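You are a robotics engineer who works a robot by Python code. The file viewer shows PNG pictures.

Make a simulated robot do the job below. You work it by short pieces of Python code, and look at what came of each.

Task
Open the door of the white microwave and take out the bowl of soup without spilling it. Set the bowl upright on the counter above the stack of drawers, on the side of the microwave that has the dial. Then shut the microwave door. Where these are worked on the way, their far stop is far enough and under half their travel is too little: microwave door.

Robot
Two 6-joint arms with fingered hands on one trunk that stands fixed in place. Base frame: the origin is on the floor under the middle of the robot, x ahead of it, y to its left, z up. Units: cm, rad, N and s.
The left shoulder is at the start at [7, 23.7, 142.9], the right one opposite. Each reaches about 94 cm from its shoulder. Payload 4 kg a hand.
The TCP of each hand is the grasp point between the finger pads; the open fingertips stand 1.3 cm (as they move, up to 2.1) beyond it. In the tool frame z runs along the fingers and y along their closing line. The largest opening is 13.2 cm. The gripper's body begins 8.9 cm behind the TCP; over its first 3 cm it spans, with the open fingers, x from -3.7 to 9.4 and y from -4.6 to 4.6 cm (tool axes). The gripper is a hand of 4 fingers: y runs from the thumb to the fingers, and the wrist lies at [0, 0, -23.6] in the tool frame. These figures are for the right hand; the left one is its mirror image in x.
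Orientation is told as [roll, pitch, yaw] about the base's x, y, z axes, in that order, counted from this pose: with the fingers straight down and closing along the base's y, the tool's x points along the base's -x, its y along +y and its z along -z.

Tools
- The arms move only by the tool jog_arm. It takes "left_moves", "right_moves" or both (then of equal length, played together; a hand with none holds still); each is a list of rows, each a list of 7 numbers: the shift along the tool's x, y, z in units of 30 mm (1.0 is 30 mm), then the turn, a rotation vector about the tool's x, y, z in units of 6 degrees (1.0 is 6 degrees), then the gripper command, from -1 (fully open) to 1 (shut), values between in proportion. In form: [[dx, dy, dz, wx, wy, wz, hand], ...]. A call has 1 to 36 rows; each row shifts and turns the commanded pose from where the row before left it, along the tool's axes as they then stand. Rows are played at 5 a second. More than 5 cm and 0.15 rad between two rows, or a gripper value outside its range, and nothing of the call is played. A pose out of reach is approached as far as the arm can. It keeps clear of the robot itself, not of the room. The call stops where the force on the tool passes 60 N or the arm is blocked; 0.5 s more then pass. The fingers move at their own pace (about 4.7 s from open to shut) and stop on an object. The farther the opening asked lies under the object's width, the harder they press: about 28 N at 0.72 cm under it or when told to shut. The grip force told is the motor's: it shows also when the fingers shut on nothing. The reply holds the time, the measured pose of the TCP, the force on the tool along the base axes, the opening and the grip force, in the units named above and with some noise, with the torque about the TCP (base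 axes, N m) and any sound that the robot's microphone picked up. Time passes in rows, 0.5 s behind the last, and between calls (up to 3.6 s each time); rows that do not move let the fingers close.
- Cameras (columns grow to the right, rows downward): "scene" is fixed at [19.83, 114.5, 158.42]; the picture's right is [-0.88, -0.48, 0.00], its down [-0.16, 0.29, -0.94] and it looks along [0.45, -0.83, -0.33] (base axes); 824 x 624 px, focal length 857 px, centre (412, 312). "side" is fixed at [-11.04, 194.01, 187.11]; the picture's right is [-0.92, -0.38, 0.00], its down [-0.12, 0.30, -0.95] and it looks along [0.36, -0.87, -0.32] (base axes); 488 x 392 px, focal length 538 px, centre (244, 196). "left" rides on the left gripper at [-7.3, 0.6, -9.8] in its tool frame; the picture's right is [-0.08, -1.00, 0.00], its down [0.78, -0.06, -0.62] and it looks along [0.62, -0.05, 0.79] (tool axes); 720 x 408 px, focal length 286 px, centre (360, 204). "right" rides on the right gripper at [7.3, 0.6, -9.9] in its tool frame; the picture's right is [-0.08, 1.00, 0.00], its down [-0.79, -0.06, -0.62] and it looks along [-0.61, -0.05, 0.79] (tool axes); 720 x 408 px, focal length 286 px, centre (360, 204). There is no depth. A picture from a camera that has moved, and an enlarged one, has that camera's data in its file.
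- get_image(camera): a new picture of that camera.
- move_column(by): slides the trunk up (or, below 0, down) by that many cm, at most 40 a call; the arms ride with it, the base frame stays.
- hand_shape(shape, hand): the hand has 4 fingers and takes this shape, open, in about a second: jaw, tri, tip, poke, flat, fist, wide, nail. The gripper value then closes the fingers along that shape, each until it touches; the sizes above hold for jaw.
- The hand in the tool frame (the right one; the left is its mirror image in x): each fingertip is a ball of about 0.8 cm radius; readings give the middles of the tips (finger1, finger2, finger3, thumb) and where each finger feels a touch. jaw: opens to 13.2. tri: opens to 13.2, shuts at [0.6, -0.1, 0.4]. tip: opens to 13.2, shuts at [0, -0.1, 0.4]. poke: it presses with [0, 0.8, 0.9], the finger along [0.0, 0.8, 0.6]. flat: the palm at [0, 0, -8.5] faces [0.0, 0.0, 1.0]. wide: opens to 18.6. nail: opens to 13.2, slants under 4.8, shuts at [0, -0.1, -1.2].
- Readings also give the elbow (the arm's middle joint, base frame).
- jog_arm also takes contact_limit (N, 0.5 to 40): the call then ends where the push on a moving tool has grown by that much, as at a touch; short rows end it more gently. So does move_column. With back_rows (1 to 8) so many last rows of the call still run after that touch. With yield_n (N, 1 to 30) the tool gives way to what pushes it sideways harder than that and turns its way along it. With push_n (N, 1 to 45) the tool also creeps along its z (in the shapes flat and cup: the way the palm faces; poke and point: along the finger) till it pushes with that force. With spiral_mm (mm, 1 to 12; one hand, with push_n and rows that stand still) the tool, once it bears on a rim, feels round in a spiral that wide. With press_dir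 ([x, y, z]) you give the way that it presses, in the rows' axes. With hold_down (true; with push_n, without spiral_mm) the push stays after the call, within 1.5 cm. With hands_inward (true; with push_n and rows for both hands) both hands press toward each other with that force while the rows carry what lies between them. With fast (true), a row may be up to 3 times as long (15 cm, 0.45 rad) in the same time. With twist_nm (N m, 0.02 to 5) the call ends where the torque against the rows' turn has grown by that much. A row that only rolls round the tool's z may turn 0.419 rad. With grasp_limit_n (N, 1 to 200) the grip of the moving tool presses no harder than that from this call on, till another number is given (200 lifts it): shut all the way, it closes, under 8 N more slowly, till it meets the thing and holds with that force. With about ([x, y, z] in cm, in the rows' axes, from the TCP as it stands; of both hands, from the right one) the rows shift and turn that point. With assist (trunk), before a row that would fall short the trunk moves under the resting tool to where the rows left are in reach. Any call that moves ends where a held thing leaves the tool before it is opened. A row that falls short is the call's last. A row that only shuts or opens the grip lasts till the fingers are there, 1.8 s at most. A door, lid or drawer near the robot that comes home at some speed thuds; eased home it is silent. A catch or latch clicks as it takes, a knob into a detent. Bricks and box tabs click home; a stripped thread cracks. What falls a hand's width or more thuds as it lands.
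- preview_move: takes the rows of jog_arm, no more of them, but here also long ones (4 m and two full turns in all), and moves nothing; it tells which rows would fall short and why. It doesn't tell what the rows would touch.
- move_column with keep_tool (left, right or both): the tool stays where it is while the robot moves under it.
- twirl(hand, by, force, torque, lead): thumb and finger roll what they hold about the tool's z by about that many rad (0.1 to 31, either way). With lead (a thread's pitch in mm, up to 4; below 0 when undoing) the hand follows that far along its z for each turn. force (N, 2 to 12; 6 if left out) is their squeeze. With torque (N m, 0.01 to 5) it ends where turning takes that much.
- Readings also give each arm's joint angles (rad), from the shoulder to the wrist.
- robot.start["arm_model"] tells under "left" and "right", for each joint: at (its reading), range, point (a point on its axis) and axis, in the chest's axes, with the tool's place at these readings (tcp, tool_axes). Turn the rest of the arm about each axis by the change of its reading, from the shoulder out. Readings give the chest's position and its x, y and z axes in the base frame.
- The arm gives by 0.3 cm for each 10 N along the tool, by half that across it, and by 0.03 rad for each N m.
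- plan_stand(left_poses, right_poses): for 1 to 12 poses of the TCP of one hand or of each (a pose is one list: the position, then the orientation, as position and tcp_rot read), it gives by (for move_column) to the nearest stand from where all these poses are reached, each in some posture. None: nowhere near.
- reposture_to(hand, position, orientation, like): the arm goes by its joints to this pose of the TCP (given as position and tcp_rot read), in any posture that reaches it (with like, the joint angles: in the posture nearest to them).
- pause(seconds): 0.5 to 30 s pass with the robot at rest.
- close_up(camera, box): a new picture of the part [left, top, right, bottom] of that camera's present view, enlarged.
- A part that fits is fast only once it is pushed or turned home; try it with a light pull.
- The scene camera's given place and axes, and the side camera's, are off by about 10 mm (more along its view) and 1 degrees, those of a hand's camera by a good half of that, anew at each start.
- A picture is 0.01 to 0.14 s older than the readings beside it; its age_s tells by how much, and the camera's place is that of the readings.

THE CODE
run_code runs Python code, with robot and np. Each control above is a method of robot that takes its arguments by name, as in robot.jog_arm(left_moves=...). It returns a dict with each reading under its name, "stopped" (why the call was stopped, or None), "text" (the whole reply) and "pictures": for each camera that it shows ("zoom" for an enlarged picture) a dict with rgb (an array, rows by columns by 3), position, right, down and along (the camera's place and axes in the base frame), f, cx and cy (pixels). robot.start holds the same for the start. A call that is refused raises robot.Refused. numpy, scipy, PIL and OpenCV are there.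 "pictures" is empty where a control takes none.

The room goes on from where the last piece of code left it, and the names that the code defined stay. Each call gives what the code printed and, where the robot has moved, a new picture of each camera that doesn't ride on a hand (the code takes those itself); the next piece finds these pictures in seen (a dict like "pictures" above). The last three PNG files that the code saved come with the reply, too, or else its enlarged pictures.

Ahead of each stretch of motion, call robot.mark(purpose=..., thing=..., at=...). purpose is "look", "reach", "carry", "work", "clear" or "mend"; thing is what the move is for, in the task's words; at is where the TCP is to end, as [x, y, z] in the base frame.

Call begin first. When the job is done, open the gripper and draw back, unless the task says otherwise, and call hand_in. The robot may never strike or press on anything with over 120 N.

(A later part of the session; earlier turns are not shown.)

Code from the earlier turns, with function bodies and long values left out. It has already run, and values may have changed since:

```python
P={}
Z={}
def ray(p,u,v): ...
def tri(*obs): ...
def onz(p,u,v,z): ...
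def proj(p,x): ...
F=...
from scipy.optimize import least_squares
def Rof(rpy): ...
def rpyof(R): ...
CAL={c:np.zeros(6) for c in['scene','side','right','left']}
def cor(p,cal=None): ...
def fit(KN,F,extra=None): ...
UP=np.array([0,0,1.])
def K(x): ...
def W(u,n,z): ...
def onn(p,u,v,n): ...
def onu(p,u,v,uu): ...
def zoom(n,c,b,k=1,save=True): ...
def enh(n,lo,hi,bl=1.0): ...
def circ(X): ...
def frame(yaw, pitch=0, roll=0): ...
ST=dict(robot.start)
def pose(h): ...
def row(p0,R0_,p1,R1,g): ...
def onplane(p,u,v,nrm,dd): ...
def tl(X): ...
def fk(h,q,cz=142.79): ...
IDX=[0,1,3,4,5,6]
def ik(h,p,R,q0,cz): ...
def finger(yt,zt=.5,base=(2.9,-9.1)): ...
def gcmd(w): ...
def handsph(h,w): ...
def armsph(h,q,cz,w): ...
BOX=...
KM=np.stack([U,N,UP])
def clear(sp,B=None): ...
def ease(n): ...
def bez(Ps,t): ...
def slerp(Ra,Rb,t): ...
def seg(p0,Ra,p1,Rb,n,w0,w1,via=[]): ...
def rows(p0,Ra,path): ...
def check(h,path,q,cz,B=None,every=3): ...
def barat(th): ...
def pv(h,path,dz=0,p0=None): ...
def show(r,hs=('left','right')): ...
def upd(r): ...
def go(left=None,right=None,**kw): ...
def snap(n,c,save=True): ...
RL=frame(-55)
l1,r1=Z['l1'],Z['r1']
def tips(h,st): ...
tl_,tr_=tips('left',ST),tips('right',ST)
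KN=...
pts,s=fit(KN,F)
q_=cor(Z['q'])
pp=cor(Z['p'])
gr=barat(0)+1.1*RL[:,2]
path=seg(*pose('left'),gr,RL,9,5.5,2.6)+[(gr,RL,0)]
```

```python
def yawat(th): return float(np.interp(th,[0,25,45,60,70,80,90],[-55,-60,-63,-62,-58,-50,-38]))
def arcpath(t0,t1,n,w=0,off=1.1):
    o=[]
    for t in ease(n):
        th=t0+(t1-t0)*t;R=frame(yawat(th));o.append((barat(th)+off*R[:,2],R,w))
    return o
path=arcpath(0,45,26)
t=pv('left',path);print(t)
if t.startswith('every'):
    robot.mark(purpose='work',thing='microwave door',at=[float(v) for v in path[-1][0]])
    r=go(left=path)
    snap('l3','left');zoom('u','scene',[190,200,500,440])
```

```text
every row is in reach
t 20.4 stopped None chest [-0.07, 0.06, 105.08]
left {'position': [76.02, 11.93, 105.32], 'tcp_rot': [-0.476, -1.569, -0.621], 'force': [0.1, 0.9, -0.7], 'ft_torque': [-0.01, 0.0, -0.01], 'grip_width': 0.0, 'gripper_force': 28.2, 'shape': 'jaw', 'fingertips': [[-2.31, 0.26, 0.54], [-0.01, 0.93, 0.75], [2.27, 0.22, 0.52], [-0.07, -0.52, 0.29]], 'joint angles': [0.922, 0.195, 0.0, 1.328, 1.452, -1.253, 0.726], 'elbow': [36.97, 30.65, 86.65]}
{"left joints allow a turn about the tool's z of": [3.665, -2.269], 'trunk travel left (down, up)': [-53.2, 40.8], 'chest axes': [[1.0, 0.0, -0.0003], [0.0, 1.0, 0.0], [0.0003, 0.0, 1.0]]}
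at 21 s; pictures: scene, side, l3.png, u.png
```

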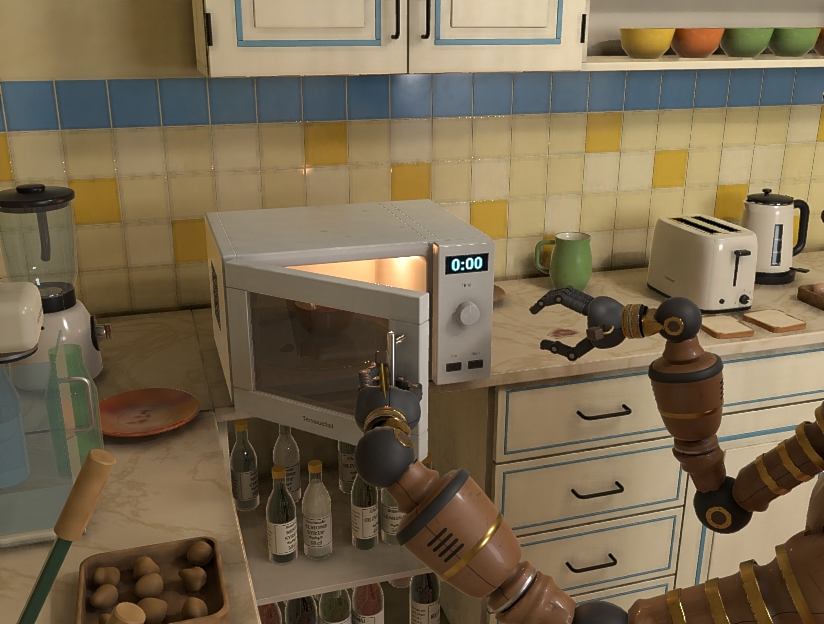

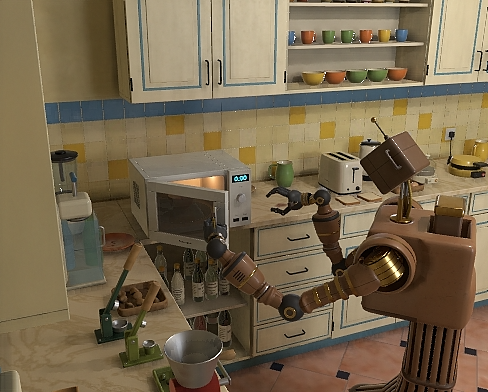

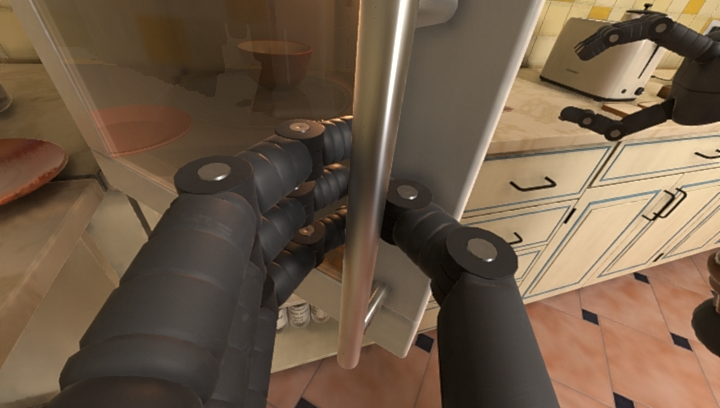

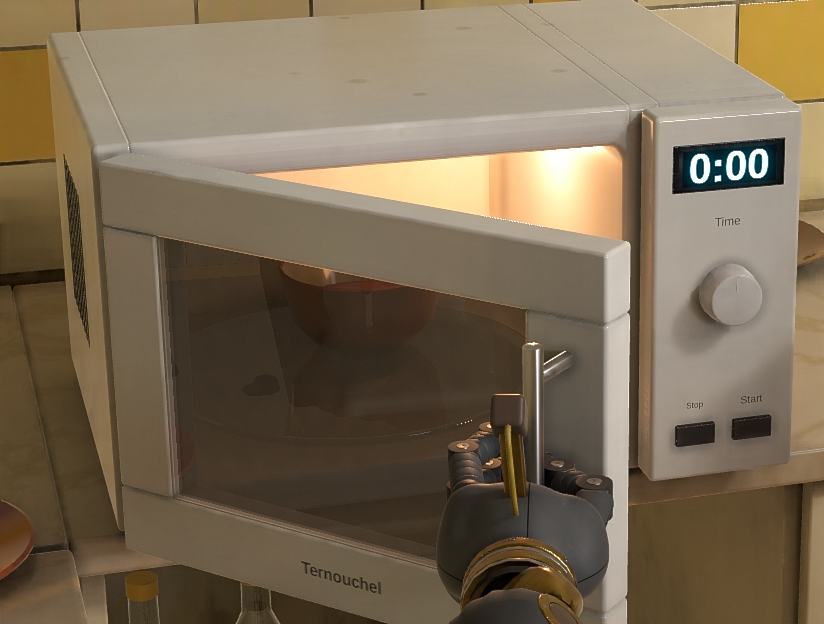

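```python
u_=cor(Z['u']);t_=cor(Z['t']);l3=cor(Z['l3']);a=cor(Z['a'])
print('bar top closed',K(onn(t_,314,89,-67.1)))
zt=K(onn(t_,314,89,-67.1))[2]
print('bar now',K(onz(u_,533,345,zt)),K(onz(l3,347,362,96.13)),'planned',K(barat(45)))
zc=K(onn(a,165,274,-71.1));print('winTL',zc,K(onz(u_,157,236,zc[2])))
zc=K(onn(a,179,511,-71.1));print('winBL',zc,K(onz(u_,173,496,zc[2])))
zc=K(onn(t_,209,54,-71.1));print('winTR',zc,K(onz(u_,527,310,zc[2])))
print('body front top',K(onz(u_,130,150,119.4)),K(onz(u_,628,105,119.4)))
zoom('v','left',[200,10,350,110],4,False);enh('v',30,130,.7)
```

```text
bar top closed [ 48.54 -67.1  114.02]
bar now [ 62.46 -43.14 114.02] [ 62.83 -42.64  96.13] planned [ 62.41 -44.53 105.3 ]
winTL [ 78.84 -71.1  114.58] [ 80.14 -67.68 114.58]
winBL [ 78.89 -71.1   96.4 ] [ 80.15 -68.02  96.4 ]
winTR [ 51.31 -71.1  114.46] [ 61.5  -47.64 114.46]
body front top [ 81.13 -71.11 119.4 ] [ 46.99 -72.71 119.4 ]
at 23 s; pictures: v.png
```

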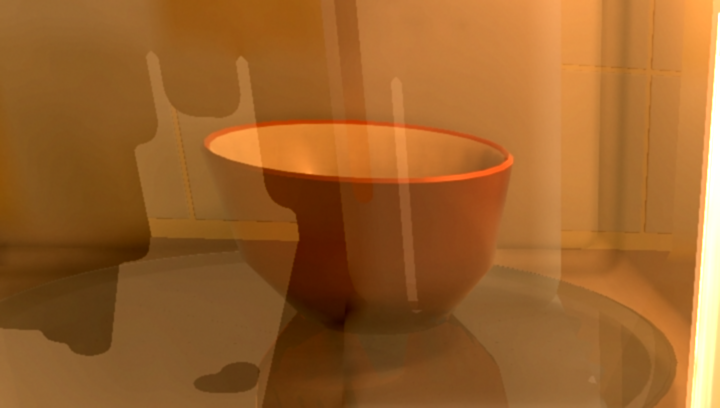

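```python
A0=np.array([[48.54,-67.1],[78.84,-71.1],[78.89,-71.1],[51.31,-71.1]]);A1=np.array([[62.55,-43.0],[80.14,-67.68],[80.15,-68.02],[61.5,-47.64]])
def rot2(v,t): return np.stack([v[...,0]*np.cos(t)-v[...,1]*np.sin(t),v[...,0]*np.sin(t)+v[...,1]*np.cos(t)],-1)
s=least_squares(lambda x:(rot2(A0-x[:2],-x[2])+x[:2]-A1).ravel(),[83,-72,.8]);print(s.x[:2],np.degrees(s.x[2]),s.fun)
def fitcirc(obs,x0):
    def res(x):
        t=np.linspace(0,2*np.pi,1500);C=np.c_[x[0]+x[3]*np.cos(t),x[1]+x[3]*np.sin(t),np.full_like(t,x[2])];r=[]
        for p,uvs in obs:
            Q=C-p['position'];w=Q@p['along'];px=np.c_[p['cx']+p['f']*(Q@p['right'])/w,p['cy']+p['f']*(Q@p['down'])/w]
            for uv in uvs:
                i=np.argmin(np.linalg.norm(px[:-1]-uv,axis=1));d=px[i+1]-px[i];d/=np.linalg.norm(d);e=np.array(uv)-px[i];r.append(d[0]*e[1]-d[1]*e[0])
        return np.array(r)
    s=least_squares(res,x0,diff_step=1e-5);return s.x,s.fun
v_=cor(Z['v']);q_=cor(Z['q'])
x,f_=fitcirc([(q_,[(224,186),(250,158),(330,142),(260,212),(350,223),(430,219),(512,182)]),(v_,[(206,143),(235,126),(300,121),(400,125),(480,140),(512,160),(470,176),(400,181),(320,177),(240,164)])],[108,-20,103,6]);print('rim',x,K(x[:3]),f_.round(1))
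x,f_=fitcirc([(q_,[(240,257),(140,277),(55,315),(60,443),(150,475),(280,490),(420,483),(550,456),(650,412),(687,355),(640,296),(540,263)]),(v_,[(5,299),(120,263),(235,250),(500,264),(600,292),(660,335),(676,370)])],[108,-18,96,14]);print('tt',x,K(x[:3]),f_.round(1))
```

```text
[ 83.192 -70.991] 47.2416027579576 [-0.026  0.093  0.018 -0.19   0.042  0.114 -0.033 -0.017]
rim [111.415 -25.067 101.825   6.507] [ 61.06 -96.51 101.83] [ 1.8 -0.2 -4.8 -0.  -2.1 -0.4 -2.  -0.7  2.3  0.5 -0.2 -1.   2.9  0.5  0.1 -0.7 -0.6]
tt [109.343 -19.74   95.318  14.965] [ 63.36 -91.28  95.32] [-0.9  1.2 -0.1 -0.3  1.1  0.6 -1.2 -2.6 -1.  -0.6  0.  -1.7 -0.2  0.9 -0.5 -0.1  0.4 -2.5  4.5]
at 23 s; pictures: none, as the robot has not moved
```

```python
HINGE=np.array([83.2,-71.0])
def doorclear(sp,th):
    X=sp[:,:3]@KM.T;X[:,:2]=rot2(X[:,:2]-HINGE,np.radians(th))+HINGE
    return clear(np.c_[X@KM,sp[:,3]],{'door':([45.9,-73.8,91.6],[83.2,-71.1,119.3])})['door']
def yawat(th): return float(np.interp(th,[0,25,45,60,70,80,90],[-55,-60,-63,-65,-62,-54,-43]))
qL=ST['left_joint angles']
for th in(45,60,70,80,84,87,90):
    R=frame(yawat(th));p=barat(th)+1.3*R[:,2]
    qL=check('left',[(p,R,0)],qL,105.08);print('   ',th,doorclear(armsph('left',qL,105.08,0),th))
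p0,_=pose('left');path=arcpath(45,85,24,off=1.3);d0=p0-(barat(45)+1.3*frame(-63)[:,2]);print(d0)
path=[(p+d0*max(0,1-(i+1)/7),R,w) for i,(p,R,w) in enumerate(path)]
print(pv('left',path))
```

```text
0 [ 74.9  11.4 105.3] [ 0.89  0.19  1.39  1.45 -1.25  0.75] err 0.00 counterL 19.2 elbow [36. 31. 85.]
    45 1.1829957969379392
0 [ 77.1  20.2 105.3] [ 1.    0.34  1.12  1.64 -1.35  0.58] err 0.00 tray 12.3 elbow [37. 36. 90.]
    60 1.197917502259287
0 [ 79.8  25.7 105.3] [ 1.11  0.39  0.89  1.67 -1.38  0.46] err 0.00 tray 8.8 elbow [38. 37. 93.]
    70 0.8382808395230796
0 [ 83.6  30.7 105.3] [ 1.2   0.42  0.7   1.62 -1.3   0.37] err 0.00 tray 6.8 elbow [39. 38. 96.]
    80 0.2968853099601103
0 [ 85.4  32.5 105.3] [ 1.24  0.42  0.63  1.6  -1.24  0.34] err 0.00 tray 5.8 elbow [39. 38. 97.]
    84 -0.10668868166262468
0 [ 86.8  33.8 105.3] [ 1.28  0.42  0.56  1.58 -1.2   0.31] err 0.00 tray 4.9 elbow [39. 38. 99.]
    87 -0.6309908325874022
0 [ 88.2  35.  105.3] [ 1.33  0.42  0.46  1.56 -1.15  0.26] err 0.00 tray 4.2 elbow [ 40.  38. 100.]
    90 -1.1301502140754152
[1.094 0.562 0.02 ]
every row is in reach
at 23 s; pictures: scene, side
```

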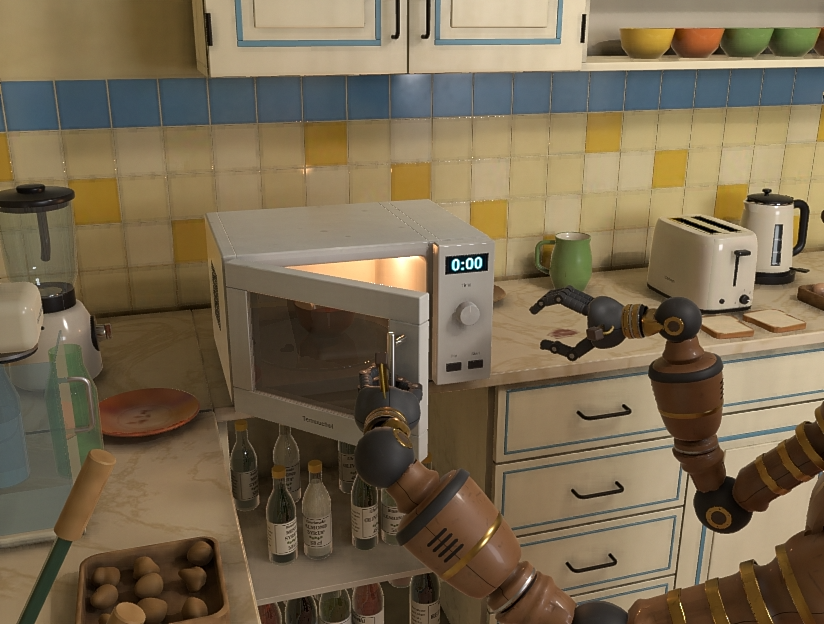

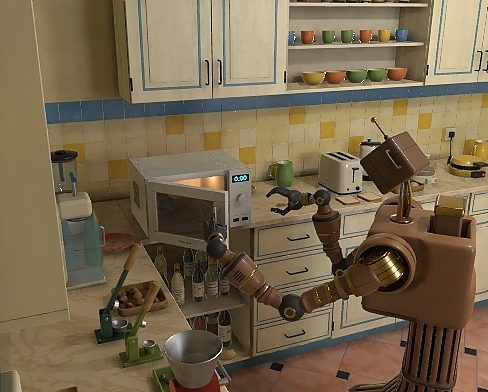

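```python
def yawat(th): return float(np.interp(th,[0,25,45,60,70,80,90],[-55,-60,-63,-66,-63,-56,-45]))
p0,_=pose('left');path=arcpath(45,82,22,off=1.3);d0=p0-(barat(45)+1.3*frame(-63)[:,2])
path=[(p+d0*max(0,1-(i+1)/7),R,w) for i,(p,R,w) in enumerate(path)]
pathR=seg(*pose('right'),[80,-9.5,104],frame(8,10,90),22,5.5,9,via=[[70,-14,105]])
check('left',path,ST['left_joint angles'],105.08,every=30);check('right',pathR,ST['right_joint angles'],105.08)
t=robot.preview_move(left_moves=rows(*pose('left'),path),right_moves=rows(*pose('right'),pathR))['text'];print(t)
if t.startswith('every'):
    robot.mark(purpose='work',thing='microwave door',at=[float(v) for v in path[-1][0]])
    r=go(path,pathR)
    snap('l4','left');snap('r4','right');zoom('w','scene',[250,220,480,400],2)
```

```text
0 [ 75.9  12.  105.3] [ 0.92  0.2   1.33  1.46 -1.26  0.72] err 0.00 counterL 18.4 elbow [37. 31. 86.]
21 [ 84.4  31.6 105.3] [ 1.27  0.42  0.56  1.62 -1.32  0.3 ] err 0.00 tray 6.1 elbow [39. 38. 99.]
0 [ 64.  -23.9 104.9] [ 0.6   0.02  2.3   0.02 -1.55  0.02] err 0.00 mw 8.7 elbow [ 30. -24.  77.]
3 [ 65.  -22.4 104.9] [ 0.61 -0.06  2.27 -0.03 -1.52 -0.04] err 0.00 mw 7.7 elbow [ 30. -21.  78.]
6 [ 67.1 -19.6 104.9] [ 0.63 -0.18  2.2  -0.1  -1.46 -0.12] err 0.00 dial 6.0 elbow [ 30. -17.  78.]
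9 [ 69.9 -16.4 104.8] [ 0.65 -0.28  2.09 -0.15 -1.36 -0.16] err 0.00 dial 4.2 elbow [ 30. -14.  80.]
12 [ 73.2 -13.5 104.6] [ 0.68 -0.32  1.97 -0.17 -1.27 -0.17] err 0.00 dial 4.0 elbow [ 31. -12.  81.]
15 [ 76.5 -11.3 104.3] [ 0.73 -0.33  1.84 -0.16 -1.18 -0.16] err 0.00 dial 4.6 elbow [ 32. -12.  82.]
18 [ 79.  -10.  104.1] [ 0.77 -0.32  1.73 -0.15 -1.11 -0.15] err 0.00 mw 4.7 elbow [ 33. -12.  83.]
21 [ 80.   -9.5 104. ] [ 0.79 -0.32  1.69 -0.14 -1.08 -0.14] err 0.00 mw 4.3 elbow [ 33. -12.  83.]
right hand would fall short: row 10, 11, 12, 13, 14, 15, 16 (row 10: the arm would meet the robot's body; short by 1.0 cm and 0.0 rad; the last pose is in reach with the trunk moved by -5.0 cm; with assist the robot looks for a place from which the rows are in reach)
left fingertips at the last pose, as now bent (base frame): [[85.0, 31.2, 107.7], [85.6, 31.4, 105.4], [84.9, 31.3, 103.1], [84.2, 30.9, 105.4]]
right fingertips at the last pose, as now bent (base frame): [[80.8, -6.9, 107.4], [81.1, -9.2, 107.4], [81.4, -11.5, 107.4], [79.8, -9.4, 100.3]]
at 23 s; pictures: scene, side
```

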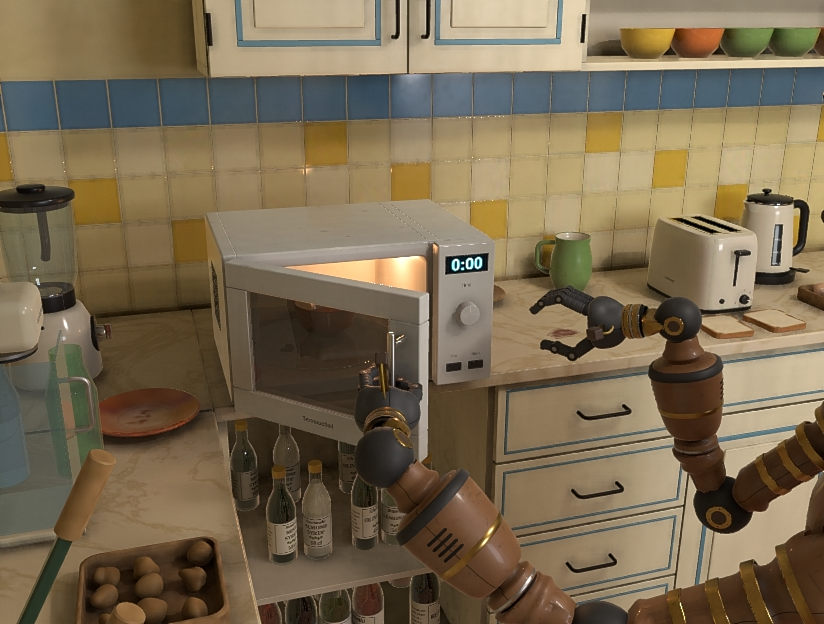

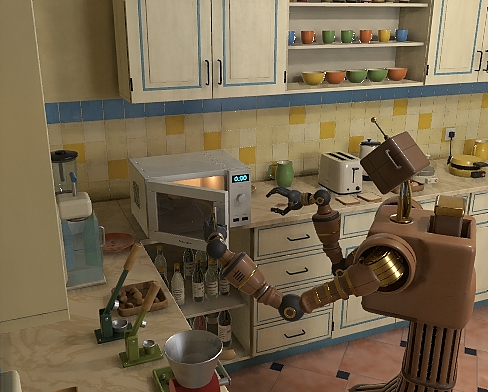

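```python
pathR=seg(*pose('right'),[81,-9.5,104],frame(18,10,90),22,5.5,9,via=[[70,-14,105]])
check('right',pathR,ST['right_joint angles'],105.08)
t=robot.preview_move(left_moves=rows(*pose('left'),path),right_moves=rows(*pose('right'),pathR))['text'];print(t)
if t.startswith('every'):
    robot.mark(purpose='work',thing='microwave door',at=[float(v) for v in path[-1][0]])
    r=go(path,pathR)
    snap('l4','left');snap('r4','right');zoom('w','scene',[250,220,480,400],2)
```

```text
0 [ 64.  -23.9 104.9] [ 0.6   0.02  2.3   0.02 -1.55  0.02] err 0.00 mw 8.7 elbow [ 30. -24.  77.]
3 [ 65.1 -22.4 104.9] [ 0.61 -0.04  2.27 -0.   -1.52 -0.03] err 0.00 mw 7.7 elbow [ 30. -22.  78.]
6 [ 67.1 -19.6 104.9] [ 0.63 -0.13  2.2  -0.02 -1.46 -0.1 ] err 0.00 dial 5.8 elbow [ 30. -19.  78.]
9 [ 70.1 -16.4 104.8] [ 0.66 -0.19  2.09 -0.01 -1.38 -0.15] err 0.00 dial 4.1 elbow [ 31. -17.  79.]
12 [ 73.6 -13.5 104.6] [ 0.7  -0.21  1.95  0.03 -1.29 -0.18] err 0.00 dial 3.8 elbow [ 32. -16.  80.]
15 [ 77.1 -11.3 104.3] [ 0.76 -0.21  1.81  0.09 -1.2  -0.2 ] err 0.00 dial 4.9 elbow [ 33. -16.  82.]
18 [ 79.9 -10.  104.1] [ 0.8  -0.2   1.69  0.14 -1.13 -0.22] err 0.00 mw 4.0 elbow [ 34. -17.  83.]
21 [ 81.   -9.5 104. ] [ 0.82 -0.19  1.64  0.16 -1.1  -0.23] err 0.00 dial 3.5 elbow [ 35. -17.  84.]
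every row is in reach
left fingertips at the last pose, as now bent (base frame): [[85.0, 31.2, 107.7], [85.6, 31.4, 105.4], [84.9, 31.3, 103.1], [84.2, 30.9, 105.4]]
right fingertips at the last pose, as now bent (base frame): [[81.4, -6.8, 107.4], [82.1, -9.0, 107.4], [82.8, -11.2, 107.4], [80.8, -9.5, 100.3]]
t 27.9 stopped None chest [-0.07, 0.07, 105.08]
left {'position': [84.48, 31.47, 105.14], 'tcp_rot': [-2.047, -1.567, 1.104], 'force': [-0.6, 1.0, 0.7], 'ft_torque': [0.0, -0.03, -0.03], 'grip_width': 0.0, 'gripper_force': 3.4, 'shape': 'jaw', 'fingertips': [[-2.3, 0.06, 0.57], [-0.02, 0.83, 0.73], [2.33, 0.17, 0.46], [0.03, -0.61, 0.4]], 'touch': [None, None, None, [-0.05, -4.29, -2.77]], 'joint angles': [1.286, 0.415, 0.0, 0.543, 1.618, -1.319, 0.29], 'elbow': [39.21, 37.84, 98.91]}
right {'position': [81.12, -9.45, 103.89], 'tcp_rot': [1.395, -0.006, -1.26], 'force': [1.1, 0.2, -0.2], 'ft_torque': [0.01, -0.03, -0.04], 'grip_width': 8.81, 'gripper_force': 0.1, 'shape': 'jaw', 'fingertips': [[2.23, 5.29, 0.51], [0.02, 5.26, 0.48], [-2.22, 5.28, 0.46], [0.02, -5.38, 0.43]], 'joint angles': [0.826, -0.195, 0.0, 1.635, 0.155, -1.103, -0.236], 'elbow': [35.3, -16.67, 83.5]}
{"left joints allow a turn about the tool's z of": [3.316, -2.618], "right joints allow a turn about the tool's z of": [3.142, -2.618], 'trunk travel left (down, up)': [-53.2, 40.8], 'chest axes': [[1.0, 0.0, -0.0004], [0.0, 1.0, -0.0001], [0.0004, 0.0001, 1.0]]}
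at 28 s; pictures: scene, side, l4.png, r4.png, w.png
```

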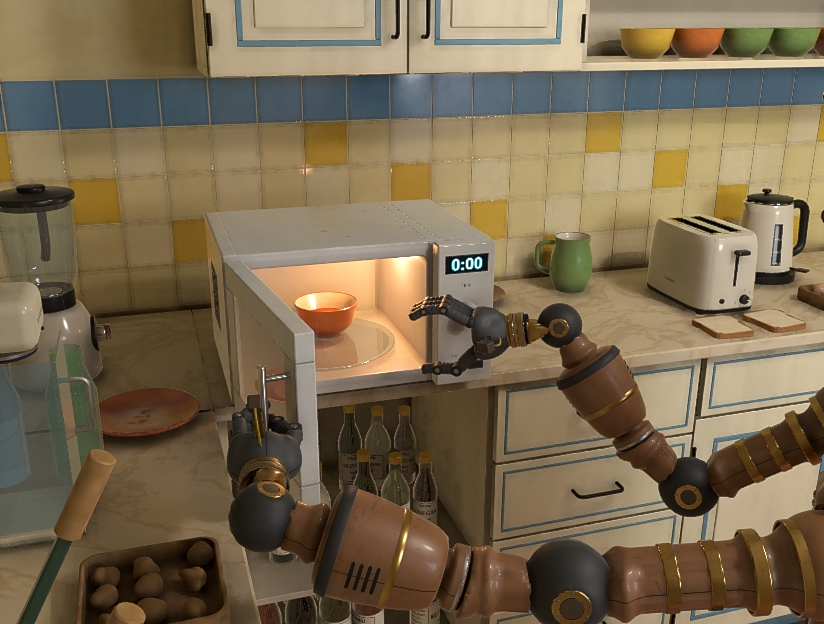

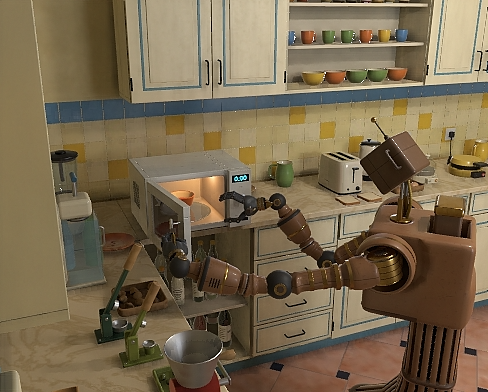

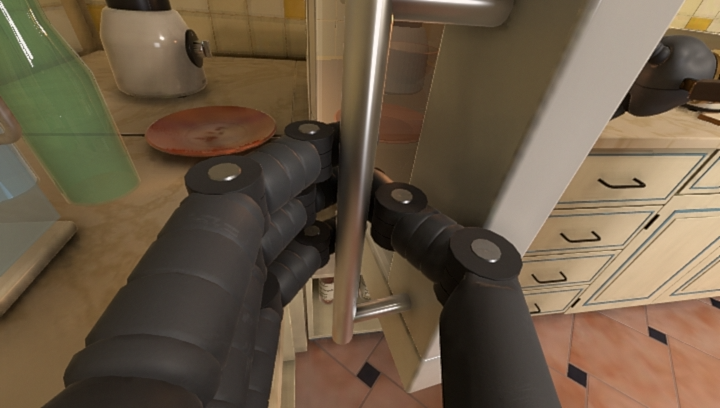

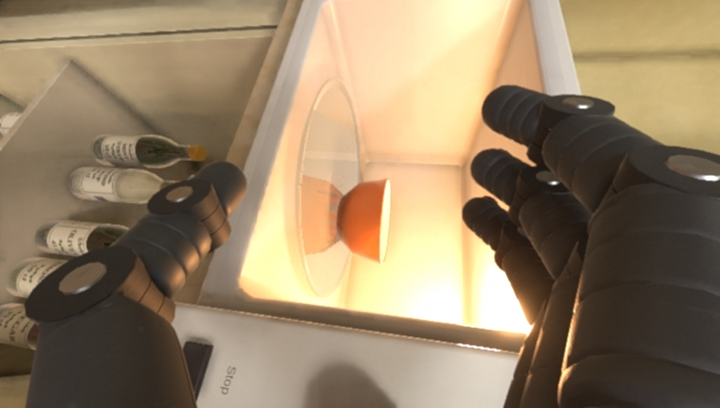

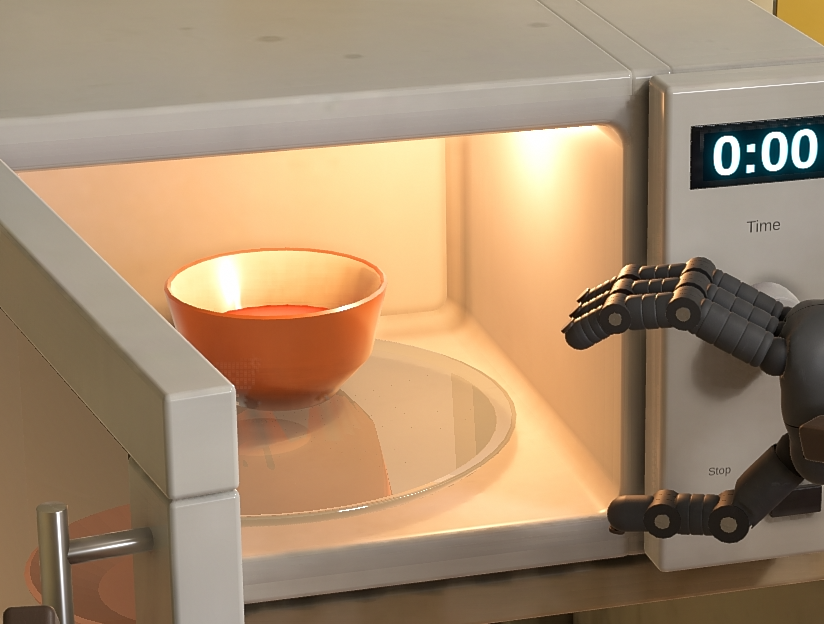

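```python
ST4=dict(ST)
zoom('x','right',[270,160,430,280],2)
zoom('y','right',[200,60,460,320],2)
zoom('z','scene',[280,275,410,380],2)
```

```text
at 28 s; pictures: x.png, y.png, z.png
```

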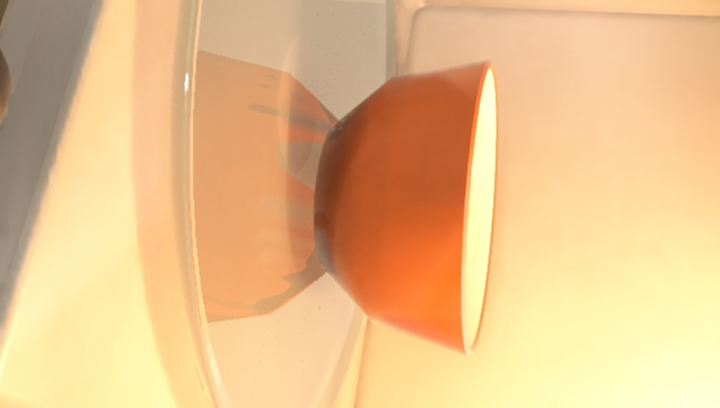

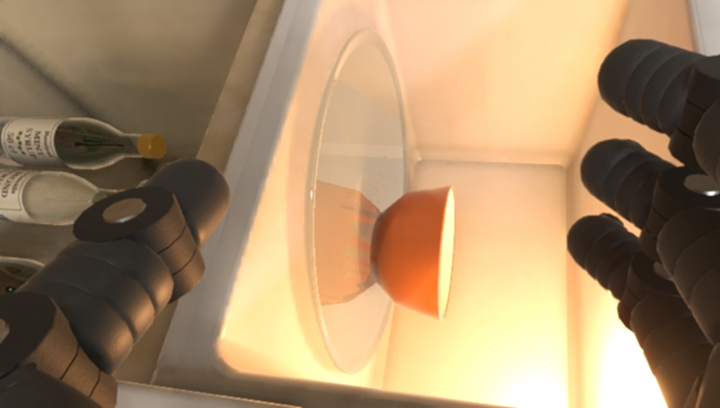

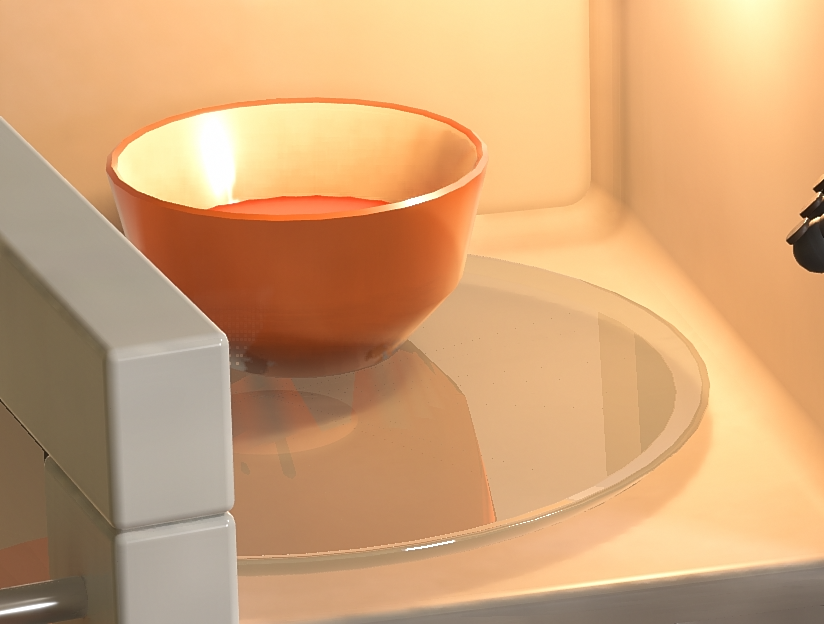

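```python
x_,y_,z_,w_,r4=[cor(Z[k]) for k in['x','y','z','w','r4']]
x,f_=fitcirc([(z_,[(106,167),(135,131),(200,107),(310,97),(420,109),(470,130),(489,156),(462,187),(400,210),(310,220),(200,215),(130,193)]),(x_,[(489,61),(497,110),(496,200),(488,290),(470,353),(461,300),(463,210),(473,120)])],[108,-20,103,6]);print('rim',x,K(x[:3]),f_.round(1))
RIM=x
x,f_=fitcirc([(z_,[(470,254),(600,286),(680,335),(708,390),(680,440),(600,490),(500,527),(400,548),(260,559)]),(q_,[(240,257),(140,277),(55,315),(60,443),(150,475)]),(y_,[(366,29),(335,70),(315,150),(311,230),(320,320),(347,373),(385,320),(408,170),(398,80)])],[108,-18,96,14]);print('tt',x,K(x[:3]),f_.round(1))
TT=x
print('hub',K(onz(z_,272,422,94.5)))
print('opening BR',K(tri((w_,612,512),(r4,238,292))[0]),'TR',K(tri((w_,622,124),(r4,532,334))[0]))
for n in(-73.5,-74.2):
  print([K(onn(w_,*uv,n)) for uv in[(623,200),(620,420),(400,138),(400,537),(400,583)]],[K(onn(r4,*uv,n)) for uv in[(400,313),(285,135),(538,50)]])
print('back wall corner',K(onz(r4,366,162,94)),K(onz(z_,615,205,94)))
# bowl profile from the right camera
dirb=RIM[:3]-x_['position'];dirb[2]=0;dirb/=np.linalg.norm(dirb)
for uv in[(489,61),(392,77),(335,124),(327,272),(368,318),(470,353)]:
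    X=onplane(x_,*uv,dirb,dirb@RIM[:3]);print(np.linalg.norm(X[:2]-RIM[:2]).round(2),X[2].round(2))
for z in(99,99.5,100): print(z,np.linalg.norm(onz(z_,310,196,z)[:2]-RIM[:2]))
```

```text
rim [110.92  -24.168 101.977   6.638] [ 61.34 -95.52 101.98] [-2.5  0.5  3.4  2.4  1.2 -1.1 -0.8 -0.1  1.2 -0.5 -0.6 -2.4  3.8 -1.1  0.   0.1 -3.3  2.6  4.   3.2]
tt [108.923 -18.938  95.587  14.871] [ 63.63 -90.41  95.59] [ 0.8  1.1 -1.4  1.  -1.4 -3.  -0.4  0.6 -0.7  0.4  2.2  0.3 -2.8 -1.   2.1  3.   4.6  3.2  1.9 -0.4 -5.4 -1.2 -2.2]
hub [ 63.63 -90.04  94.5 ]
opening BR [ 47.09 -74.88  93.75] TR [ 46.48 -77.44 114.87]
[array([ 47.08, -73.5 , 112.19]), array([ 47.15, -73.5 ,  99.76]), array([ 59.13, -73.5 , 116.58]), array([ 59.52, -73.5 ,  94.46]), array([ 59.57, -73.5 ,  91.78])] [array([ 47.  , -73.5 , 105.62]), array([ 60.38, -73.5 ,  94.55]), array([ 70.02, -73.5 , 115.84])]
[array([ 46.85, -74.2 , 111.97]), array([ 46.92, -74.2 ,  99.47]), array([ 58.96, -74.2 , 116.38]), array([ 59.35, -74.2 ,  94.15]), array([ 59.4 , -74.2 ,  91.45])] [array([ 47.05, -74.2 , 105.6 ]), array([ 60.93, -74.2 ,  94.12]), array([ 70.92, -74.2 , 116.2 ])]
back wall corner [  82.7  -111.88   94.  ] [  46.1  -109.82   94.  ]
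6.87 101.78
5.93 97.34
3.59 94.8
3.28 94.96
5.2 97.05
6.32 101.82
99 4.619710100326112
99.5 3.1549182720341733
100 1.7039064514741096
at 28 s; pictures: none, as the robot has not moved
```

```python
BOX={'panel':([34.7,-74.2,91.6],[45.8,-71.1,119.3]),'right':([34.7,-112,91.6],[47,-74.2,119.3]),'floor':([34.7,-112,91.6],[83.2,-74.2,94.1]),'ceil':([34.7,-112,116.3],[83.2,-74.2,119.3]),'left':([80.4,-112,91.6],[83.2,-74.2,119.3]),
'btn':([36,-72,94.1],[44,-70.6,95.9]),'dial':([37.9,-71.1,103.6],[42.2,-68.7,107.9]),'door':([75.5,-72,91.6],[83.2,-34,119.3]),'counter':([-200,-135,0],[200,-74.8,90.5]),'counterL':([86.5,-135,0],[150,200,90.7])}
SH=np.array([6.87,-23.61,105.11])
def ikR(p,R,cz=105.08,q0=None): return ik('right',p,R,q0 if q0 is not None else [1.1,-.2,0,1.,0,-.7,0],cz)
def ttpt(an,r=12,z=95.8): return np.array([TT[0]+r*np.cos(np.radians(an)),TT[1]+r*np.sin(np.radians(an)),z])
Bn={k:v for k,v in BOX.items() if k!='floor'}
w=9;TH=np.array([0,-5.45,.42])
for an in(215,205,195,185,170,155,145,135,130):
    best=[]
    for yaw in range(-50,25,3):
        R=frame(yaw,12,90);p=ttpt(an)-R@TH;wr=p-23.6*R[:,2]
        if np.linalg.norm(wr-SH)>70.0: continue
        q,e=ikR(p,R)
        if e>.05: continue
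        cl=clear(armsph('right',q,105.08,w),Bn);k=min(cl,key=cl.get);best.append((round(cl[k],1),yaw,k,round(np.linalg.norm(wr-SH),1),q[IDX].round(2)))
    print(an,ttpt(an).round(1),[(b[1],b[0],float(b[3])) for b in best if b[0]>0.2][:8],max(best,key=lambda b:b[0]) if best else None)
```

```text
215 [ 99.1 -25.8  95.8] [] (-7.6, -5, 'right', np.float64(70.0), array([ 1.38,  0.  ,  0.42, -0.19, -0.44,  0.19]))
205 [ 98.  -24.   95.8] [] (-5.7, -14, 'right', np.float64(69.7), array([ 1.35, -0.07,  0.48, -0.62, -0.56,  0.59]))
195 [ 97.3 -22.   95.8] [] (-4.3, -17, 'right', np.float64(69.6), array([ 1.34, -0.12,  0.5 , -0.75, -0.63,  0.71]))
185 [ 97.  -20.   95.8] [] (-2.9, -17, 'right', np.float64(69.5), array([ 1.33, -0.15,  0.51, -0.79, -0.65,  0.74]))
170 [ 97.1 -16.9  95.8] [] (-1.0, -14, 'right', np.float64(69.6), array([ 1.34, -0.18,  0.48, -0.78, -0.62,  0.72]))
155 [ 98.  -13.9  95.8] [(-5, 0.3, 69.9)] (0.3, -5, 'right', np.float64(69.9), array([ 1.37, -0.17,  0.43, -0.55, -0.51,  0.52]))
145 [ 99.1 -12.1  95.8] [] None
135 [100.4 -10.5  95.8] [] None
130 [101.2  -9.7  95.8] [] None
at 28 s; pictures: none, as the robot has not moved
```

```python
from scipy.optimize import minimize
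import functools,time
@functools.lru_cache(None)
def HS(w): return handsph('right',w)
def fastarm(p,R,w,cz=105.08):
    sh=np.array([6.87,-23.61,cz+.03]);H=HS(w);wr=p-23.6*R[:,2];d=wr-sh;L=np.linalg.norm(d);dn=d/L
    Lc=min(L,70.25);aa=(35.98**2-34.3**2+Lc**2)/(2*Lc);hh=np.sqrt(max(35.98**2-aa**2,0));dv=-UP+dn*dn[2];dv/=np.linalg.norm(dv)
    el=sh+aa*dn+hh*dv;f0=(el-wr)/np.linalg.norm(el-wr);pe=dv-f0*(dv@f0);pe/=np.linalg.norm(pe);fa=f0*np.cos(.091)+pe*np.sin(.091)
    o=[np.c_[H[:,:3]@R.T+p,H[:,3]],[np.r_[wr,3.8]]+[np.r_[wr+fa*t,r] for t,r in[(5,3.6),(11,6.3),(16,6)]]]
    return np.vstack(o),L
def bestpose(X,tipi,w,starts,cz=105.08,Lmax=70.0,plate=True):
    T=HS(w)[9*tipi+8,:3];mask=np.ones(len(HS(w))+4,bool);mask[9*tipi+6:9*tipi+9]=False
    def ev(x):
        R=frame(*x);p=X-R@T;sp,L=fastarm(p,R,w,cz);cl=clear(sp[mask],BOX);cl['floor']+=.5
        s_=sp[mask];on=np.linalg.norm(s_[:,:2]-TT[:2],axis=1)<15.5
        if on.any(): cl['plate']=(s_[on,2]-s_[on,3]-95.0).min()*3
        cl['reach']=(Lmax-L)*6+1.5
        return cl,L
    best=None
    for x0 in starts:
        s=minimize(lambda x:-min(ev(x)[0].values()),x0,method='Nelder-Mead',options=dict(initial_simplex=np.array(x0)+np.r_[np.zeros((1,3)),np.diag([6,5,15])],xatol=.3,fatol=.02))
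        if best is None or s.fun<best.fun: best=s
    cl,L=ev(best.x);return round(-best.fun,1),best.x.round(0),round(L,1)
t0=time.time()
for an in(200,185,170,155,140):
    X=ttpt(an,13.2,95.85)
    print(an,X.round(1),'thumb',bestpose(X,3,13.2,[[-5,8,50],[0,5,80]]),'thumb9',bestpose(X,3,7,[[-5,8,50]]),'f3',bestpose(X,2,13.2,[[-5,14,180],[0,10,200]]),'f1',bestpose(X,0,8,[[-15,14,0]]))
print(time.time()-t0)
```

```text
200 [ 96.5 -23.5  95.8] thumb (np.float64(1.3), array([-14.,  13.,  12.]), np.float64(70.0)) thumb9 (np.float64(-1.0), array([-16.,  22.,  13.]), np.float64(70.4)) f3 (np.float64(-4.2), array([-14.,  17., 252.]), np.float64(70.9)) f1 (np.float64(-3.0), array([-23.,  41.,  75.]), np.float64(70.7))
185 [ 95.8 -20.1  95.8] thumb (np.float64(2.4), array([-5., 27., 10.]), np.float64(69.8)) thumb9 (np.float64(1.1), array([-17.,  19.,  18.]), np.float64(70.1)) f3 (np.float64(-1.9), array([-25.,   3., 286.]), np.float64(69.0)) f1 (np.float64(-0.1), array([ -9.,  33., 133.]), np.float64(69.7))
170 [ 95.9 -16.6  95.8] thumb (np.float64(2.6), array([10., 37., -0.]), np.float64(69.8)) thumb9 (np.float64(1.6), array([-4., 29., 17.]), np.float64(70.0)) f3 (np.float64(-1.5), array([-10.,   5., 264.]), np.float64(68.1)) f1 (np.float64(2.2), array([  2.,  34., 150.]), np.float64(69.8))
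155 [ 97.  -13.4  95.8] thumb (np.float64(2.6), array([ 18.,  40., -20.]), np.float64(69.8)) thumb9 (np.float64(2.7), array([  4.,  32., -25.]), np.float64(69.7)) f3 (np.float64(-0.0), array([ -3.,  14., 270.]), np.float64(70.2)) f1 (np.float64(2.9), array([  9.,  32., 141.]), np.float64(69.6))
140 [ 98.8 -10.5  95.8] thumb (np.float64(2.2), array([26., 23.,  8.]), np.float64(69.9)) thumb9 (np.float64(2.7), array([  7.,  22., -37.]), np.float64(69.8)) f3 (np.float64(1.1), array([ 13.,   5., 279.]), np.float64(69.5)) f1 (np.float64(2.7), array([   6.,   19., -233.]), np.float64(69.8))
0.9325523376464844
at 28 s; pictures: none, as the robot has not moved
```

```python
THo=np.array([0,-7.58,.39])
def evalpose(p,R,w,tipi=3,cz=105.08):
    sp,L=fastarm(p,R,w,cz);mask=np.ones(len(sp),bool);mask[9*tipi+5:9*tipi+9]=False
    cl=clear(sp[mask],BOX);s_=sp[mask];on=np.linalg.norm(s_[:,:2]-TT[:2],axis=1)<15.5
    if on.any(): cl['plate']=(s_[on,2]-s_[on,3]-95.0).min()
    return cl,L
for roll in(15,22,30,40):
  print('roll',roll)
  for an in(200,195,185,170,155,140,132):
    X=ttpt(an,13.2,95.85);best=None
    for yaw in range(-24,40,1):
        for pit in(12,14,16,18,20):
            R=frame(yaw,pit,roll);p=X-R@THo;cl,L=evalpose(p,R,13.2)
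            if L>69.9: continue
            cl.pop('plate',0);cl['floor']+=.5;k=min(cl,key=cl.get);sc=min(cl[k],2.0)-.3*(L-69)
            if best is None or sc>best[0]: best=(sc,yaw,pit,k,round(cl[k],1),round(float(L),1))
    print('  ',an,best and best[1:])
```

```text
roll 15
   200 (-12, 12, 'panel', 1.0, 69.7)
   195 (-13, 12, 'right', 1.9, 69.9)
   185 (-4, 12, 'right', 2.1, 67.6)
   170 (11, 12, 'panel', 2.1, 65.8)
   155 (23, 12, 'panel', 2.1, 66.5)
   140 (26, 12, 'floor', 2.2, 68.7)
   132 None
roll 22
   200 (-12, 12, 'panel', 0.7, 69.8)
   195 (-13, 12, 'right', 1.5, 69.9)
   185 (-6, 12, 'right', 2.1, 68.1)
   170 (10, 12, 'panel', 2.1, 66.1)
   155 (22, 12, 'dial', 2.1, 66.8)
   140 (25, 12, 'dial', 2.2, 69.0)
   132 None
roll 30
   200 (-12, 12, 'panel', 0.4, 69.8)
   195 (-13, 12, 'right', 1.1, 69.9)
   185 (-9, 12, 'right', 2.0, 68.9)
   170 (8, 12, 'panel', 2.1, 66.5)
   155 (20, 12, 'panel', 2.3, 67.1)
   140 (24, 12, 'dial', 2.1, 69.3)
   132 None
roll 40
   200 (-12, 12, 'right', -0.6, 69.7)
   195 (-13, 12, 'right', 0.4, 69.8)
   185 (-13, 12, 'right', 1.9, 69.8)
   170 (5, 12, 'panel', 2.0, 67.1)
   155 (18, 12, 'panel', 2.1, 67.5)
   140 (22, 12, 'dial', 2.1, 69.7)
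   132 None
at 28 s; pictures: none, as the robot has not moved
```

```python
def ypr(R):
    z=R[:,2];yaw=np.degrees(np.arctan2(z[1],z[0]));pit=-np.degrees(np.arcsin(z[2]));M=frame(yaw,pit,0).T@R
    ro=np.degrees(np.arctan2(M[1,0],M[0,0]))
    return np.array([yaw,pit,ro if ro>-90 else ro+360])
def key(h,w): p,R=pose(h);return np.r_[p,ypr(R),w]
def bpath(keys,n): return [(k[:3],frame(*k[3:6]),float(k[6])) for k in [bez(keys,t) for t in ease(n)]]
def strokekey(an,z=95.85,r=13.2):
    o=[float(np.interp(an,[138,155,170,185,193],[24,15,4,-7,-12])),14,20]
    return np.r_[ttpt(an,r,z)-frame(*o)@THo,o,13.2]
def armsph(h,q,cz,w):
    p,R,J=fk(h,q,cz);H=handsph(h,w);o=list(np.c_[H[:,:3]@R.T+p,H[:,3]])
    wr=J[5];el=J[3];fa=(J[4]-wr);fa/=np.linalg.norm(fa)
    o.append(np.r_[wr,3.8]);o.append(np.r_[el,5])
    for t,r in[(5,3.6),(9,6.3),(12,6.3),(16,6),(21,4.5),(27,4)]: o.append(np.r_[wr+fa*t,r])
    for t in(.25,.5,.75): o.append(np.r_[el*(1-t)+J[1]*t,5.5])
    return np.array(o)
k1=strokekey(193,97.2);print(k1)
pin=bpath([key('right',9),[88,-7.5,102.5,14,12,60,10],[95.5,-10,101,2,14,25,12],k1],22)
q=check('right',pin,ST['right_joint angles'],105.08,every=2)
stroke=[(k[:3],frame(*k[3:6]),13.2) for k in [strokekey(193-55*t) for t in ease(20)]]
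check('right',stroke,q,105.08,{k:v for k,v in BOX.items() if k!='floor'},every=2)
print(pv('right',pin+stroke[::2]+stroke[-1:]))
rr=np.array(rows(*pose('right'),pin));print(np.linalg.norm(rr[:,3:6],axis=1).max()*np.radians(6))
```

```text
[ 97.786 -14.992  99.81  -12.     14.     20.     13.2  ]
0 [ 81.2  -9.4 103.9] [ 0.83 -0.2   1.63  0.15 -1.1  -0.25] err 0.00 dial 4.2 elbow [ 35. -17.  84.]
2 [ 82.2  -9.2 103.7] [ 0.84 -0.2   1.59  0.14 -1.07 -0.31] err 0.00 dial 3.8 elbow [ 35. -17.  84.]
4 [ 83.9  -8.9 103.3] [ 0.87 -0.21  1.51  0.1  -1.03 -0.42] err 0.00 dial 3.1 elbow [ 36. -16.  85.]
6 [ 86.1  -8.8 102.9] [ 0.92 -0.21  1.41  0.05 -0.97 -0.55] err 0.00 dial 2.2 elbow [ 37. -16.  86.]
8 [ 88.6  -9.  102.3] [ 0.97 -0.22  1.28 -0.02 -0.91 -0.69] err 0.00 dial 2.3 elbow [ 38. -16.  88.]
10 [ 91.2  -9.6 101.8] [ 1.04 -0.22  1.14 -0.12 -0.83 -0.78] err 0.00 panel 1.9 elbow [ 39. -16.  90.]
12 [ 93.5 -10.6 101.2] [ 1.11 -0.21  0.98 -0.25 -0.76 -0.83] err 0.00 panel 1.7 elbow [ 40. -16.  92.]
14 [ 95.3 -11.9 100.7] [ 1.18 -0.21  0.83 -0.39 -0.71 -0.8 ] err 0.00 panel 2.4 elbow [ 41. -16.  95.]
16 [ 96.6 -13.2 100.3] [ 1.25 -0.21  0.68 -0.53 -0.66 -0.72] err 0.00 right 2.1 elbow [ 41. -16.  97.]
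18 [ 97.4 -14.3 100. ] [ 1.31 -0.2   0.54 -0.65 -0.63 -0.61] err 0.00 right 1.9 elbow [ 42. -16.  99.]
20 [ 97.7 -14.9  99.8] [ 1.35 -0.2   0.46 -0.73 -0.62 -0.53] err 0.00 right 1.8 elbow [ 42. -17. 100.]
21 [ 97.8 -15.   99.8] [ 1.36 -0.2   0.44 -0.74 -0.62 -0.52] err 0.00 right 1.8 elbow [ 42. -17. 101.]
0 [ 97.7 -14.9  98.5] [ 1.33 -0.2   0.46 -0.75 -0.6  -0.51] err 0.00 right 1.8 elbow [ 42. -17. 100.]
2 [ 97.4 -14.2  98.5] [ 1.29 -0.2   0.54 -0.68 -0.62 -0.61] err 0.00 right 2.0 elbow [ 42. -16.  98.]
4 [ 96.8 -12.9  98.5] [ 1.23 -0.21  0.65 -0.56 -0.63 -0.74] err 0.00 right 2.4 elbow [ 41. -16.  97.]
6 [ 96.2 -11.2  98.5] [ 1.19 -0.21  0.74 -0.39 -0.64 -0.92] err 0.00 panel 3.1 elbow [ 41. -16.  95.]
8 [95.7 -9.4 98.5] [ 1.16 -0.2   0.79 -0.21 -0.64 -1.1 ] err 0.00 panel 3.6 elbow [ 40. -16.  94.]
10 [95.4 -7.7 98.5] [ 1.16 -0.19  0.8  -0.03 -0.64 -1.28] err 0.00 panel 3.9 elbow [ 40. -17.  94.]
12 [95.4 -6.1 98.5] [ 1.18 -0.18  0.76  0.15 -0.63 -1.44] err 0.00 panel 4.2 elbow [ 41. -17.  95.]
14 [95.8 -4.9 98.5] [ 1.22 -0.17  0.68  0.27 -0.61 -1.55] err 0.00 dial 3.8 elbow [ 41. -17.  96.]
16 [96.2 -4.  98.5] [ 1.27 -0.17  0.59  0.39 -0.58 -1.65] err 0.00 dial 3.2 elbow [ 42. -18.  97.]
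18 [96.4 -3.6 98.5] [ 1.3  -0.16  0.52  0.46 -0.56 -1.73] err 0.00 dial 2.8 elbow [ 42. -18.  99.]
19 [96.4 -3.5 98.5] [ 1.31 -0.16  0.5   0.47 -0.56 -1.74] err 0.00 dial 2.8 elbow [ 42. -18.  99.]
every row is in reach
0.09763003341951984
at 28 s; pictures: scene, side
```

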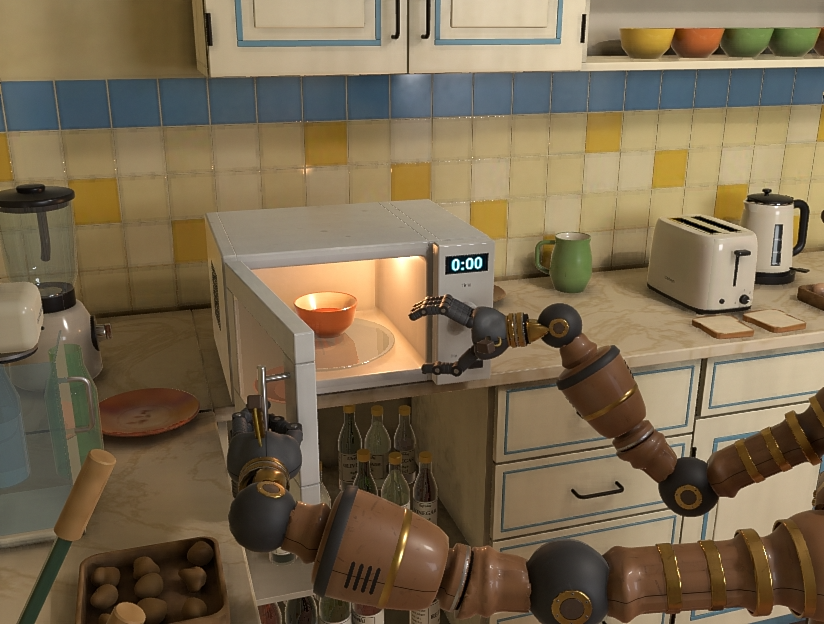

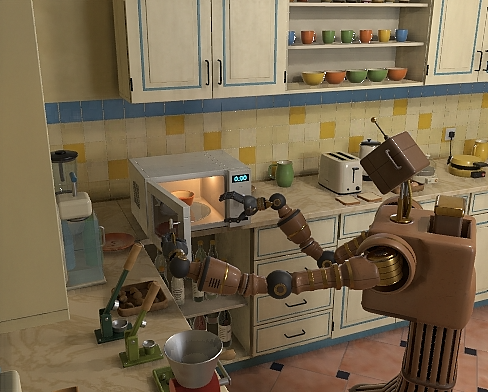

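```python
pin=bpath([key('right',9),[88,-7,102.5,13,12,60,10],[95.5,-9.5,101,2,14,25,12],k1],20)
robot.mark(purpose='reach',thing='turntable under the bowl of soup',at=[float(v) for v in strokekey(193)[:3]])
r=go(right=pin)
if not r['stopped']:
    R=frame(*k1[3:6])
    r=go(right=[(k1[:3]-[0,0,.2*i],R,13.2) for i in range(1,11)],contact_limit=2.5)
print(tips('right',ST))
snap('r5','right');zoom('w5','scene',[280,265,450,395],2)
```

```text
t 33.1 stopped None chest [-0.02, 0.03, 105.08]
right {'position': [97.74, -14.86, 99.83], 'tcp_rot': [0.938, -1.145, -1.19], 'force': [1.1, 0.2, 0.1], 'ft_torque': [0.02, 0.0, -0.02], 'grip_width': 13.14, 'gripper_force': 0.1, 'shape': 'jaw', 'fingertips': [[2.32, 7.47, 0.47], [0.01, 7.45, 0.51], [-2.29, 7.45, 0.52], [-0.01, -7.54, 0.48]], 'joint angles': [1.349, -0.201, 0.0, 0.466, -0.731, -0.628, -0.536], 'elbow': [41.84, -16.36, 100.35]}
{"right joints allow a turn about the tool's z of": [3.491, -2.443], 'trunk travel left (down, up)': [-53.2, 40.8], 'chest axes': [[1.0, 0.0, -0.0009], [0.0, 1.0, 0.0003], [0.0009, -0.0003, 1.0]]}
t 35.3 stopped stopped in row 8 (right hand): the force on the tool changed by as much as was asked; the commanded pose now lies on the row's line, as far along as the tool got chest [-0.05, 0.05, 105.07]
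right {'position': [97.91, -15.0, 98.91], 'tcp_rot': [0.936, -1.152, -1.188], 'force': [-0.8, 0.6, 0.9], 'ft_torque': [-0.05, 0.03, 0.01], 'grip_width': 13.18, 'gripper_force': 0.0, 'shape': 'jaw', 'fingertips': [[2.32, 7.47, 0.47], [0.01, 7.45, 0.51], [-2.29, 7.45, 0.52], [-0.01, -7.54, 0.48]], 'touch': [None, None, None, [0.67, -8.53, 1.0]], 'joint angles': [1.339, -0.199, 0.0, 0.45, -0.757, -0.607, -0.513], 'elbow': [41.83, -16.69, 99.74]}
{"right joints allow a turn about the tool's z of": [3.491, -2.443], 'trunk travel left (down, up)': [-53.3, 40.7], 'chest axes': [[1.0, 0.0, -0.0006], [0.0, 1.0, 0.0001], [0.0006, -0.0001, 1.0]], 'stopped in row 8 (right hand)': "the force on the tool changed by as much as was asked; the commanded pose now lies on the row's line, as far along as the tool got"}
[[100.06   -7.468  99.123]
 [100.444  -8.365 101.217]
 [100.803  -9.235 103.316]
 [ 96.291 -21.916  96.334]]
at 35 s; pictures: scene, side, r5.png, w5.png
```

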